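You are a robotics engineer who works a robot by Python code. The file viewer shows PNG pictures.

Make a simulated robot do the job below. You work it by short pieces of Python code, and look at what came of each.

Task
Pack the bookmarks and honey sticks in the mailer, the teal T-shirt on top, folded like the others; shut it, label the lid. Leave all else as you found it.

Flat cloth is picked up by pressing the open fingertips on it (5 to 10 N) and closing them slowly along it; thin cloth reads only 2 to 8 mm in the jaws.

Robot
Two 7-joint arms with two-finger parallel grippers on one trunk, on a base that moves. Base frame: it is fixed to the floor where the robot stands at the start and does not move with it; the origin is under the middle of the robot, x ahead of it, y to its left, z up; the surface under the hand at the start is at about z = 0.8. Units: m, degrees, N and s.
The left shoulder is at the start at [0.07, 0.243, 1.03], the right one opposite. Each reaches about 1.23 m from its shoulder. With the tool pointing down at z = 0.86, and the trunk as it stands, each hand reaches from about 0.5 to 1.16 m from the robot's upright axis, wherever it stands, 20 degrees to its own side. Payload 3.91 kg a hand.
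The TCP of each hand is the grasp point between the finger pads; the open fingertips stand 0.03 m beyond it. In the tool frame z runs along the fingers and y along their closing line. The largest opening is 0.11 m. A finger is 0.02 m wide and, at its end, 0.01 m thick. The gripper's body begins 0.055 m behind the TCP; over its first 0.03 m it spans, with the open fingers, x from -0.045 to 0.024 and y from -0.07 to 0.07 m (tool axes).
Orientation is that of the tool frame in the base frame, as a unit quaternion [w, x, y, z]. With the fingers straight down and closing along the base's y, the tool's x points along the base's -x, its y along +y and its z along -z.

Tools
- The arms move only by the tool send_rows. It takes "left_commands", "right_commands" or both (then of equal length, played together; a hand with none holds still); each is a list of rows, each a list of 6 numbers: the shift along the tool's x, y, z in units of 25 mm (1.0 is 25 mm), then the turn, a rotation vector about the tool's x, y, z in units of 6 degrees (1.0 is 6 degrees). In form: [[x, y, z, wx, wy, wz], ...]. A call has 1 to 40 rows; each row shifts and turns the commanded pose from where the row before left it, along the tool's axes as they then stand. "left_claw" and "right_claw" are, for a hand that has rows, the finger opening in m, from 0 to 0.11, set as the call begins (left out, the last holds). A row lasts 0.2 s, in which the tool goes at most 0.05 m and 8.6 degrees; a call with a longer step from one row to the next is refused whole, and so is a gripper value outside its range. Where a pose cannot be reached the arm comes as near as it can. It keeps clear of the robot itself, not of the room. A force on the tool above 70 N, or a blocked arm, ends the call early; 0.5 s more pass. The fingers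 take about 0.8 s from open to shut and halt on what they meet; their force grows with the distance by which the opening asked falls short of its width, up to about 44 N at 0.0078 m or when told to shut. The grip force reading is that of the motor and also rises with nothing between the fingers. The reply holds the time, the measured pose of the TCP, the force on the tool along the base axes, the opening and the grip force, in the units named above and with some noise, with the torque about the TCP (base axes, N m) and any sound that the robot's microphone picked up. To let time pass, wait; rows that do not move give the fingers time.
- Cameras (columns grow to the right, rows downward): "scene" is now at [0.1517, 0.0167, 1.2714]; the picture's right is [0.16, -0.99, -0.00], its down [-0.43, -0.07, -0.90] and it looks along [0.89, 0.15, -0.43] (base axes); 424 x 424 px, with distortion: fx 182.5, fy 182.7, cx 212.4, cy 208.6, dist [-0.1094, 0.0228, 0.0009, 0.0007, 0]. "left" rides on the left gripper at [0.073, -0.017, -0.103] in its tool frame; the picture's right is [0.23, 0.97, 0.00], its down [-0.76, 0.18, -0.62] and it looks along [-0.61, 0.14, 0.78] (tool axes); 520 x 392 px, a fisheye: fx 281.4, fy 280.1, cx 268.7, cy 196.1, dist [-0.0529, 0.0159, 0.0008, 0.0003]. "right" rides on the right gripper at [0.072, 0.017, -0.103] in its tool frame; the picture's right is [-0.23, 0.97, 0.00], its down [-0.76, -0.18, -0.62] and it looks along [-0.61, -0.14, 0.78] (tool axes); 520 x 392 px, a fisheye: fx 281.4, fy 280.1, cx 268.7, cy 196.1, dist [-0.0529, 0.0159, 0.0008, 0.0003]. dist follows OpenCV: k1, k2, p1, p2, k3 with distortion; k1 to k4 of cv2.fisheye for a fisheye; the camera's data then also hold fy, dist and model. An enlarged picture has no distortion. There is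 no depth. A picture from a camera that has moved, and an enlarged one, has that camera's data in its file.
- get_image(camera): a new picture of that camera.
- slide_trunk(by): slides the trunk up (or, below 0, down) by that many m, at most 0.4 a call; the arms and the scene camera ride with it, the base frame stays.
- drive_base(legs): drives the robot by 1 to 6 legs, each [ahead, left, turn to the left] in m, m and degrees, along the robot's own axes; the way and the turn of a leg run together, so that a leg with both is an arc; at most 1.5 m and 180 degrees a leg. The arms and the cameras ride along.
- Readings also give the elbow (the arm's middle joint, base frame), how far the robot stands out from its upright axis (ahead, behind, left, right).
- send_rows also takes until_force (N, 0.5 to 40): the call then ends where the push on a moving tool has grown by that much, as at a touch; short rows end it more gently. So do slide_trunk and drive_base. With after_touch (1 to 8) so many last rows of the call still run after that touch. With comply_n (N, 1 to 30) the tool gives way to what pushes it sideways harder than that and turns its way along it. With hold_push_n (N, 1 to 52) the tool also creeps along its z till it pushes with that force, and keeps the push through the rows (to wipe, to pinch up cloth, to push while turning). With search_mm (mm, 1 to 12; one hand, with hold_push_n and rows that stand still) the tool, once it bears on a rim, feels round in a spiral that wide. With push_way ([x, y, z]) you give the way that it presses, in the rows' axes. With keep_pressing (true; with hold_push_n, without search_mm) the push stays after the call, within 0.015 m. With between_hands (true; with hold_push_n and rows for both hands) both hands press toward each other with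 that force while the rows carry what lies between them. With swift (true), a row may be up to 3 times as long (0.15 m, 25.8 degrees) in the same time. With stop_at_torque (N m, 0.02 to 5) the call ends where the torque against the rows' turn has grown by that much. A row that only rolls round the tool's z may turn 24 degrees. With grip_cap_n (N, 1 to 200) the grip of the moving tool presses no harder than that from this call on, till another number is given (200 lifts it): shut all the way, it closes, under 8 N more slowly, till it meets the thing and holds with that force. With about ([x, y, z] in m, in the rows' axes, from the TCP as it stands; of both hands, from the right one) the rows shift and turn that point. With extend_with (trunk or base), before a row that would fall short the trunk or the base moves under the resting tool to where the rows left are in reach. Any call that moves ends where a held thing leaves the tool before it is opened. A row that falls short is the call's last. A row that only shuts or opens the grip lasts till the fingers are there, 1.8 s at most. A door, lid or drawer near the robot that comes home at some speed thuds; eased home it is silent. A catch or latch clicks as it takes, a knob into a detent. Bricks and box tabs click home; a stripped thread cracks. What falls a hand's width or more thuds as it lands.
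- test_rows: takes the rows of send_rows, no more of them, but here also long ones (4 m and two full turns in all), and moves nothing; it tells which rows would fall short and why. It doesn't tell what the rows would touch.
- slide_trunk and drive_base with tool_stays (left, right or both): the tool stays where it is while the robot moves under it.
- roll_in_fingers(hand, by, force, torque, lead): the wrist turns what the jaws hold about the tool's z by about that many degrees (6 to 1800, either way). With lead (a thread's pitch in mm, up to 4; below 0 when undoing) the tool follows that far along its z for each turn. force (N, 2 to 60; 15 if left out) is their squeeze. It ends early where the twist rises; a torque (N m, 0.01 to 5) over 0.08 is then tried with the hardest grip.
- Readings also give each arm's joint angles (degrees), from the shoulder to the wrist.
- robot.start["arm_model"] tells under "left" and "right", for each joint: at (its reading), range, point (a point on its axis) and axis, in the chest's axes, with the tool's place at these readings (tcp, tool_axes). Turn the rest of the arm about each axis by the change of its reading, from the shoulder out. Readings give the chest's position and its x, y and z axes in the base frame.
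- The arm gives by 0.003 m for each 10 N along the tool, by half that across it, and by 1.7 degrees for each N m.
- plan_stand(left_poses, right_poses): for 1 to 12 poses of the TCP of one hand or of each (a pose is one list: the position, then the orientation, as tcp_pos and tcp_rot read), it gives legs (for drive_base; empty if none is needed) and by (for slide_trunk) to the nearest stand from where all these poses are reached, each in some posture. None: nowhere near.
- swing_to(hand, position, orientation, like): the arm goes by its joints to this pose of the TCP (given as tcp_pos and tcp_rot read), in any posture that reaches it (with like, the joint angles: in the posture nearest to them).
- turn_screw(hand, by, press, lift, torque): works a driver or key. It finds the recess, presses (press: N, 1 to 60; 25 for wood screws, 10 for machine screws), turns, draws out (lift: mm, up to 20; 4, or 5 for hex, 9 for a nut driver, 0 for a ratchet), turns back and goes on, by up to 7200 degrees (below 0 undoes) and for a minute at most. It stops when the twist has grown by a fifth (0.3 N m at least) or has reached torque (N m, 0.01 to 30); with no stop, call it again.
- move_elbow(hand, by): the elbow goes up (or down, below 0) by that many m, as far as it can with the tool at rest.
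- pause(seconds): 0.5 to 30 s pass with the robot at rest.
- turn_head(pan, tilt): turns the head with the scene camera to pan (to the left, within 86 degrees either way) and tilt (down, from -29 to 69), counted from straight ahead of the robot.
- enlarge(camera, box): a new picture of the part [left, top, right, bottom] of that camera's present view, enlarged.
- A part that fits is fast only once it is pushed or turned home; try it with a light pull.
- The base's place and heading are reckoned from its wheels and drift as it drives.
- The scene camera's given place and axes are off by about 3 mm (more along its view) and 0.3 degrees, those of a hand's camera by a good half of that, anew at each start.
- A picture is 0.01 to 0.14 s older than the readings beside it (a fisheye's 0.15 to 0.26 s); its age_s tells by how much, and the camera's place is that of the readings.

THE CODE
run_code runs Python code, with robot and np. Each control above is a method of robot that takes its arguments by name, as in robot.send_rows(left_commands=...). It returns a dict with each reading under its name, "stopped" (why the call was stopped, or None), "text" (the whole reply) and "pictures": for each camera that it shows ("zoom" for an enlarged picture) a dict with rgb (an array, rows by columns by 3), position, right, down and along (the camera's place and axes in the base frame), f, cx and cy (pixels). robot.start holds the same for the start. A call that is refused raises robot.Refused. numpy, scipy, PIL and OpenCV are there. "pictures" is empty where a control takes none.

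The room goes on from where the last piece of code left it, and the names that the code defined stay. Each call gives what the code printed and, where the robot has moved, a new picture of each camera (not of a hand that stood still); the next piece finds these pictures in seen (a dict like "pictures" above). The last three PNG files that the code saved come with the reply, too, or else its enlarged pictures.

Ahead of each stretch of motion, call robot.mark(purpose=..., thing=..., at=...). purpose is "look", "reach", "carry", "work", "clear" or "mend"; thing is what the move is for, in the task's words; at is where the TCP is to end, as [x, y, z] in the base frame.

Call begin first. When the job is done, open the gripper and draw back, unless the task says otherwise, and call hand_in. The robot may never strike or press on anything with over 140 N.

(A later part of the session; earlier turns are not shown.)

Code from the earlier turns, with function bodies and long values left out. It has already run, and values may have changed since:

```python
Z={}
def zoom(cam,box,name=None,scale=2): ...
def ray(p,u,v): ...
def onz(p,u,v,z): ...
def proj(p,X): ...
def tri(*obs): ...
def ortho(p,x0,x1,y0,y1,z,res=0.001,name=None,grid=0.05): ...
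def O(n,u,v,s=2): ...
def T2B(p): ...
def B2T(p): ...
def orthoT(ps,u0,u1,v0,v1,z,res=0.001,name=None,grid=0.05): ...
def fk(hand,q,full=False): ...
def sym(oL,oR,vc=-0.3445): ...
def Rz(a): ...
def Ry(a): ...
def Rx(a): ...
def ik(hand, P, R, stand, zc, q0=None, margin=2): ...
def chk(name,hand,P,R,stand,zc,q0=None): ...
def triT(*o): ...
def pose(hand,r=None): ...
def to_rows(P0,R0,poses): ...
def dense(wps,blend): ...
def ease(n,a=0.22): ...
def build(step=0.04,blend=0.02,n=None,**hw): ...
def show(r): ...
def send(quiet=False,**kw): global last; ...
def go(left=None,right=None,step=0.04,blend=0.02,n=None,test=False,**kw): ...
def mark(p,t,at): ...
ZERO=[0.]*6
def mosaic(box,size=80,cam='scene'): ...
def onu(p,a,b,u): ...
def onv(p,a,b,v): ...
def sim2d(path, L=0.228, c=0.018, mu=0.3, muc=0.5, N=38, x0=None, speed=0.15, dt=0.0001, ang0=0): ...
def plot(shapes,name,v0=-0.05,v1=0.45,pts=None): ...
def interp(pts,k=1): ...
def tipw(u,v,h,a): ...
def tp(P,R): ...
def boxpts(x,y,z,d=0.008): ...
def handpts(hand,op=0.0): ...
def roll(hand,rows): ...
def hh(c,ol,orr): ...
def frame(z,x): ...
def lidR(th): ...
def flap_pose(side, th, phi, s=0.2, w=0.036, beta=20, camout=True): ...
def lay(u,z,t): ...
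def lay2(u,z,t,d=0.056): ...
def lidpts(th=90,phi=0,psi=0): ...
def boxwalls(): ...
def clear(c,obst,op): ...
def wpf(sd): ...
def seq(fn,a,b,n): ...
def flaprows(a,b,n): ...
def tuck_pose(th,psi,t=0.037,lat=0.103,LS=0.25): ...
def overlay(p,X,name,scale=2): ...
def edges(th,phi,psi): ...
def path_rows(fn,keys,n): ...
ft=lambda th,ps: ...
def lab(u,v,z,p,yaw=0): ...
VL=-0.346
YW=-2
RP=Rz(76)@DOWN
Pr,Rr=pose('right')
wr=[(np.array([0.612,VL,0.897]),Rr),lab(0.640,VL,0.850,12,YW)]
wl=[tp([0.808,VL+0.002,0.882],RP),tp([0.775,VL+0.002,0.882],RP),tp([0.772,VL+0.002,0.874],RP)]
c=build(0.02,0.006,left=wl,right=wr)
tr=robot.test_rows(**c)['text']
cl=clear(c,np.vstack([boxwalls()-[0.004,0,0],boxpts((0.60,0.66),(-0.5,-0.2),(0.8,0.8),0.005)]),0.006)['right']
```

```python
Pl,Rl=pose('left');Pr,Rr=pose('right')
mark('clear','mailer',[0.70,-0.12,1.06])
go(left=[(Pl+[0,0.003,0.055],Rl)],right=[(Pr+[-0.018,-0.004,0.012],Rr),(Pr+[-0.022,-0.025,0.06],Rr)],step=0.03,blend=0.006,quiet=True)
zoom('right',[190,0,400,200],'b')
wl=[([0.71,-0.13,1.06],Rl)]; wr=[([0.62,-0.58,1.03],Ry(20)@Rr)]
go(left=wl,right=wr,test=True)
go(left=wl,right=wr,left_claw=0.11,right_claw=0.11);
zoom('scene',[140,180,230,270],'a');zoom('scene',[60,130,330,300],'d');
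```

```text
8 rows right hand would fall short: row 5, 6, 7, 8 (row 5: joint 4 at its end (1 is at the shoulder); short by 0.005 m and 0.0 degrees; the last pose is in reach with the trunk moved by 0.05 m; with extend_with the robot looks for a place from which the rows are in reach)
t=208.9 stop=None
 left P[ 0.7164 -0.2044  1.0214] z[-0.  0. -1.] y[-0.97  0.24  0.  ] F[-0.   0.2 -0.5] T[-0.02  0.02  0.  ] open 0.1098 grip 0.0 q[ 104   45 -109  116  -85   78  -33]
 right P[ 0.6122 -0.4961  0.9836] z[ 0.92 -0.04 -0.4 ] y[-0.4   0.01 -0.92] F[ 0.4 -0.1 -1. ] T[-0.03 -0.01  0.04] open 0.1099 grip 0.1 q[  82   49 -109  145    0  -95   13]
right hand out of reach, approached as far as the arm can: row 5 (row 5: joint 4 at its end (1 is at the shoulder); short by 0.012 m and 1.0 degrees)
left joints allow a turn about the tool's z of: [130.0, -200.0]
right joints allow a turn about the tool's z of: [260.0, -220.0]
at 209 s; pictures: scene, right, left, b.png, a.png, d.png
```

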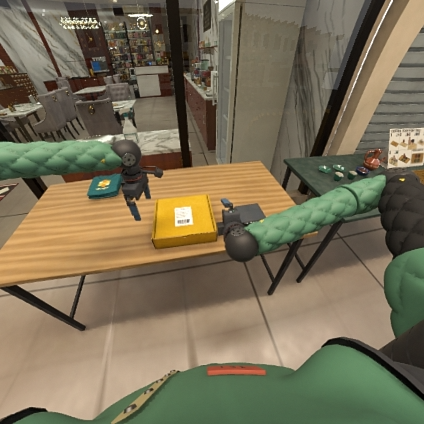

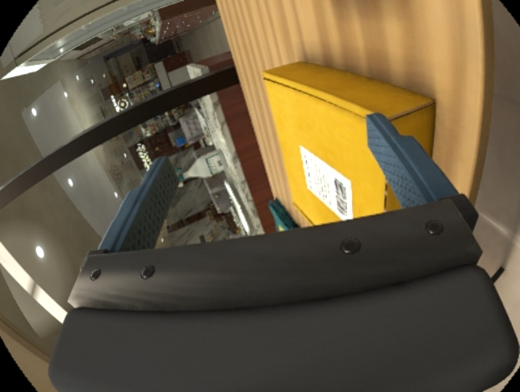

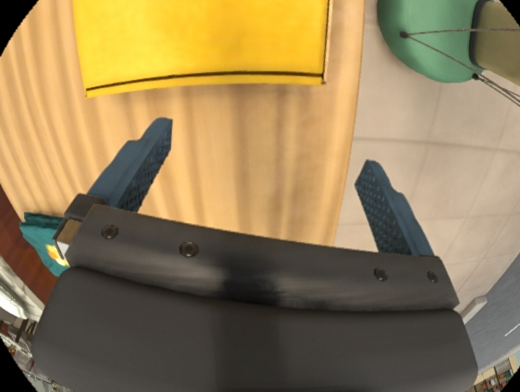

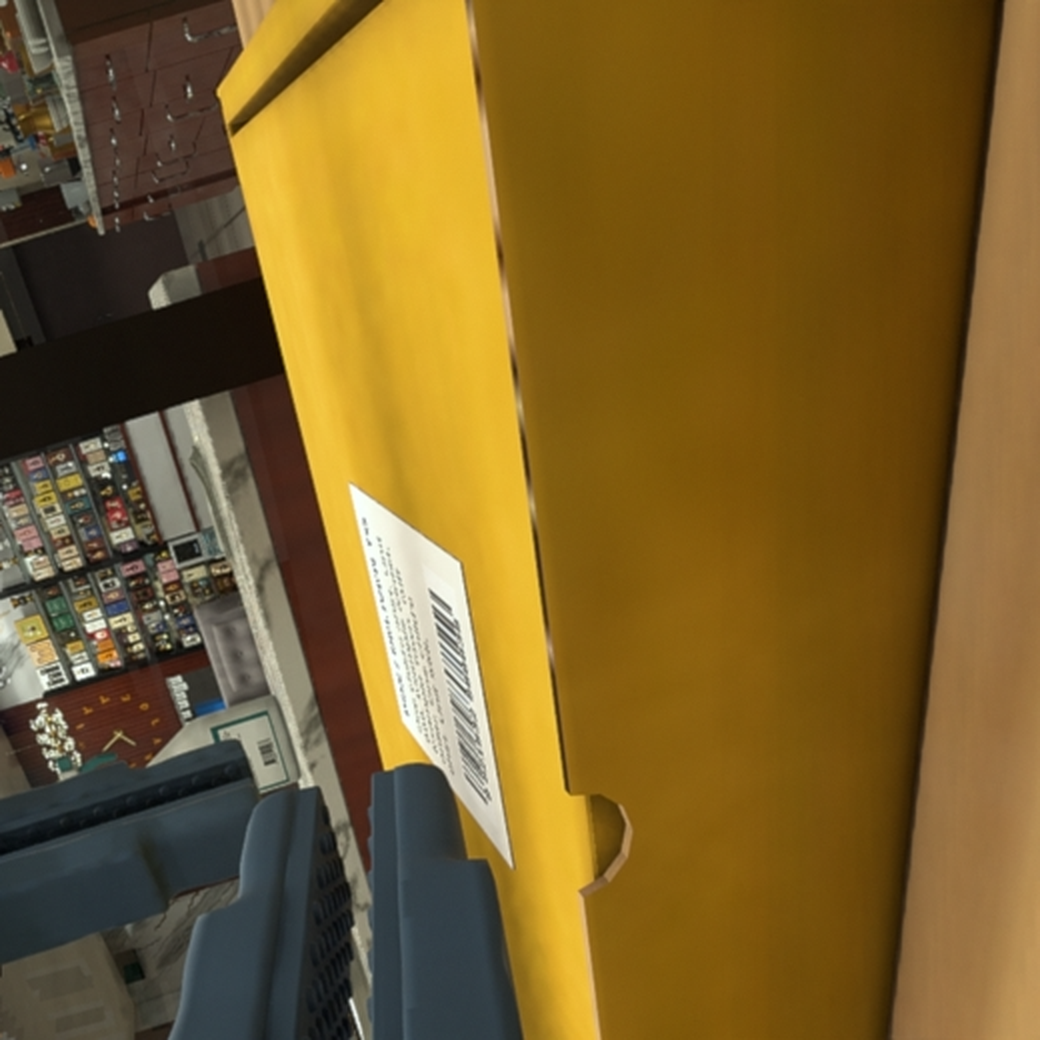

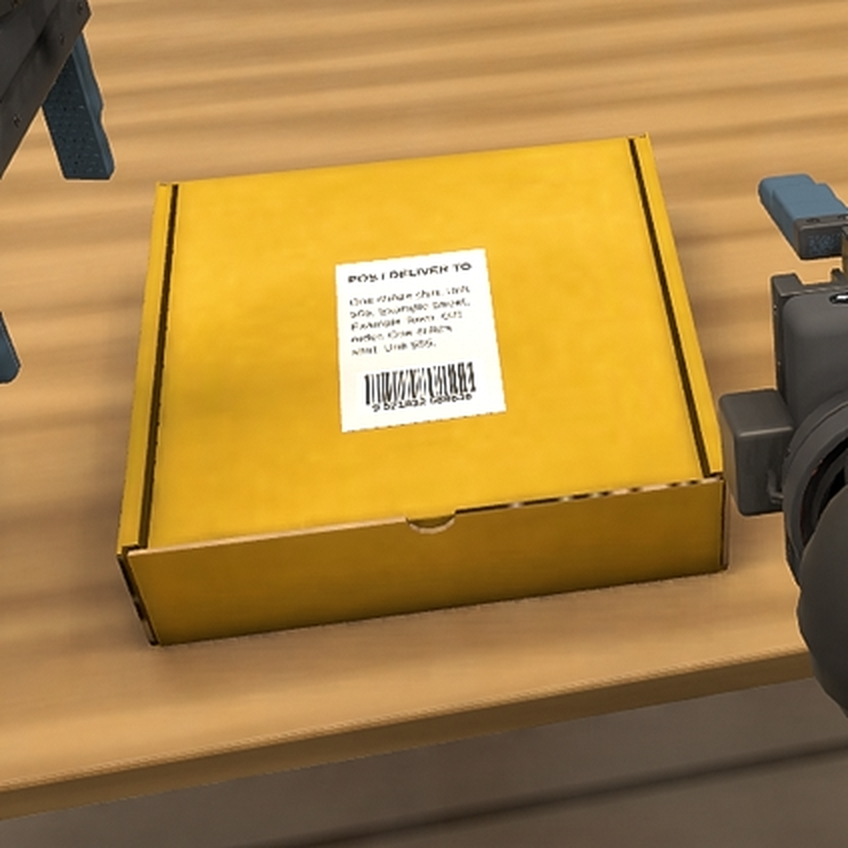

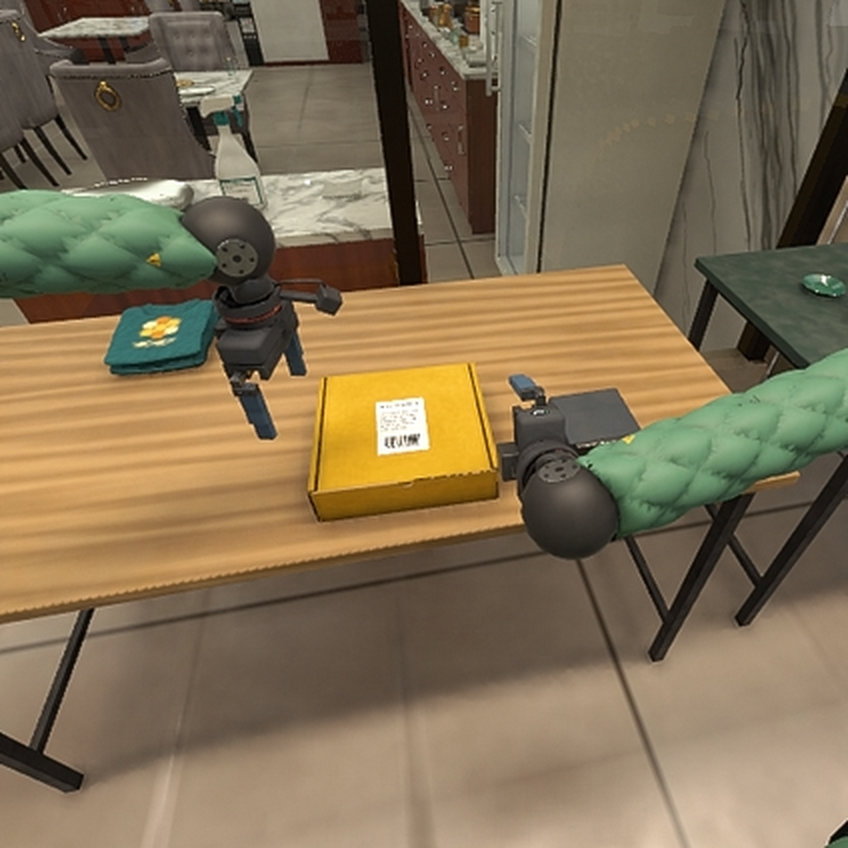

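```python
Pr,Rr=pose('right')
wr=[([0.69,-0.62,1.07],Ry(32)@Rr)]
c=build(0.04,0.02,right=wr); tr=robot.test_rows(**c)['text']; print(tr)
assert 'every' in tr
mark('clear','mailer',[0.69,-0.62,1.07])
send(**c);
zoom('scene',[140,180,280,270],'a');
p=Z['a']; orthoT([p],0.6,0.98,-0.75,-0.15,0.869,res=0.0006,name='o1');
```

```text
every row is in reach
t=211.2 stop=None
 left P[ 0.7169 -0.2055  1.0217] z[-0.  0. -1.] y[-0.97  0.24  0.  ] F[-0.  -0.4  0.5] T[0.03 0.01 0.03] open 0.1098 grip 0.2 q[ 104   45 -109  116  -85   78  -33]
 right P[ 0.6914 -0.6186  1.0701] z[ 0.56 -0.03 -0.83] y[-0.83  0.01 -0.56] F[-0.4 -0.3  1.5] T[ 0.01 -0.    0.05] open 0.1099 grip 0.0 q[ 100   64 -101  133   58  -76  -16]
right joints allow a turn about the tool's z of: [190.0, -160.0]
at 211 s; pictures: scene, right, a.png, o1.png
```

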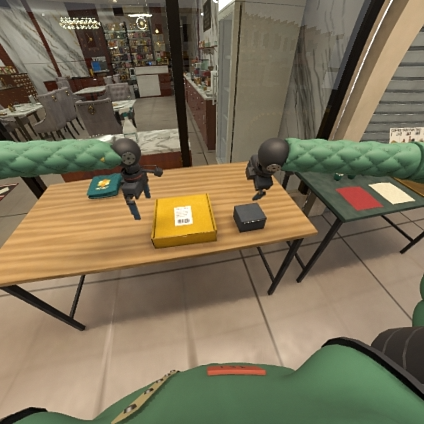

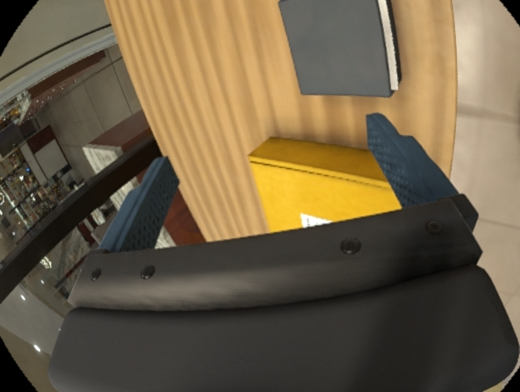

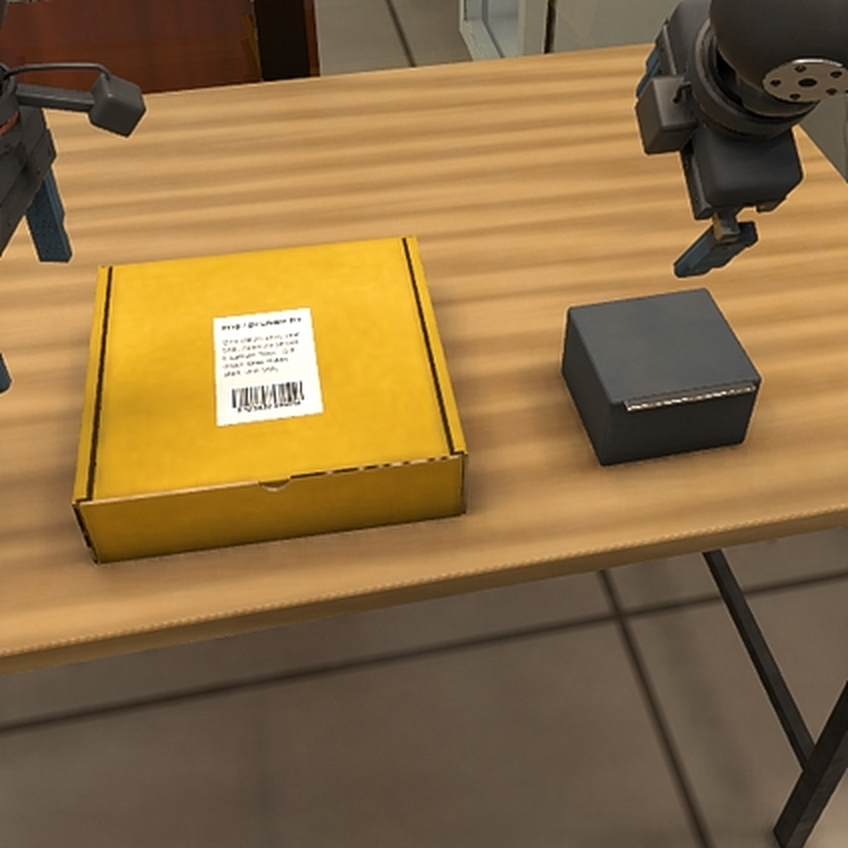

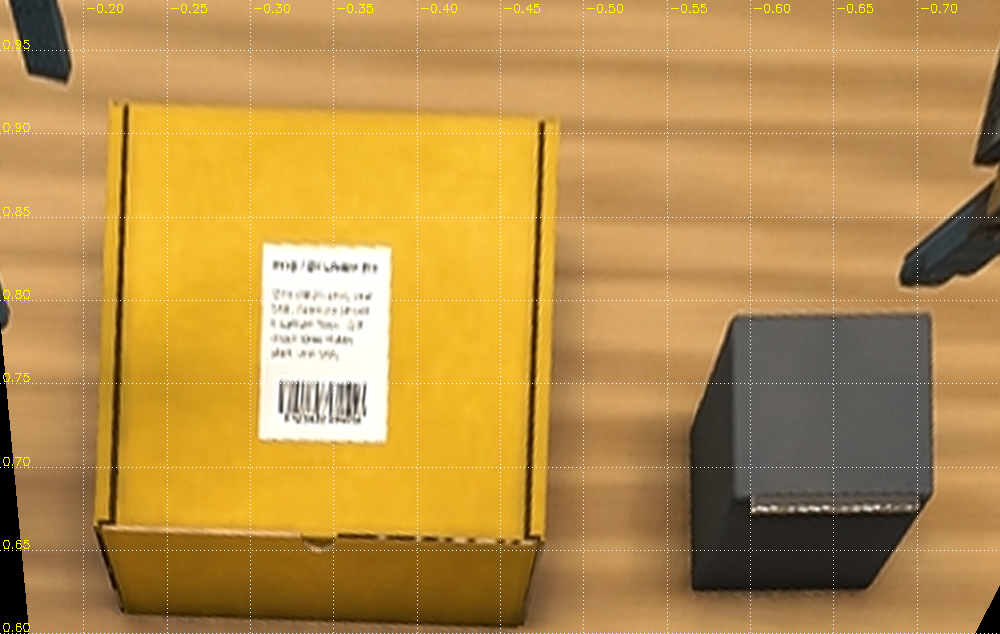

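Request:
hand_in()

```text
Handed in.
```

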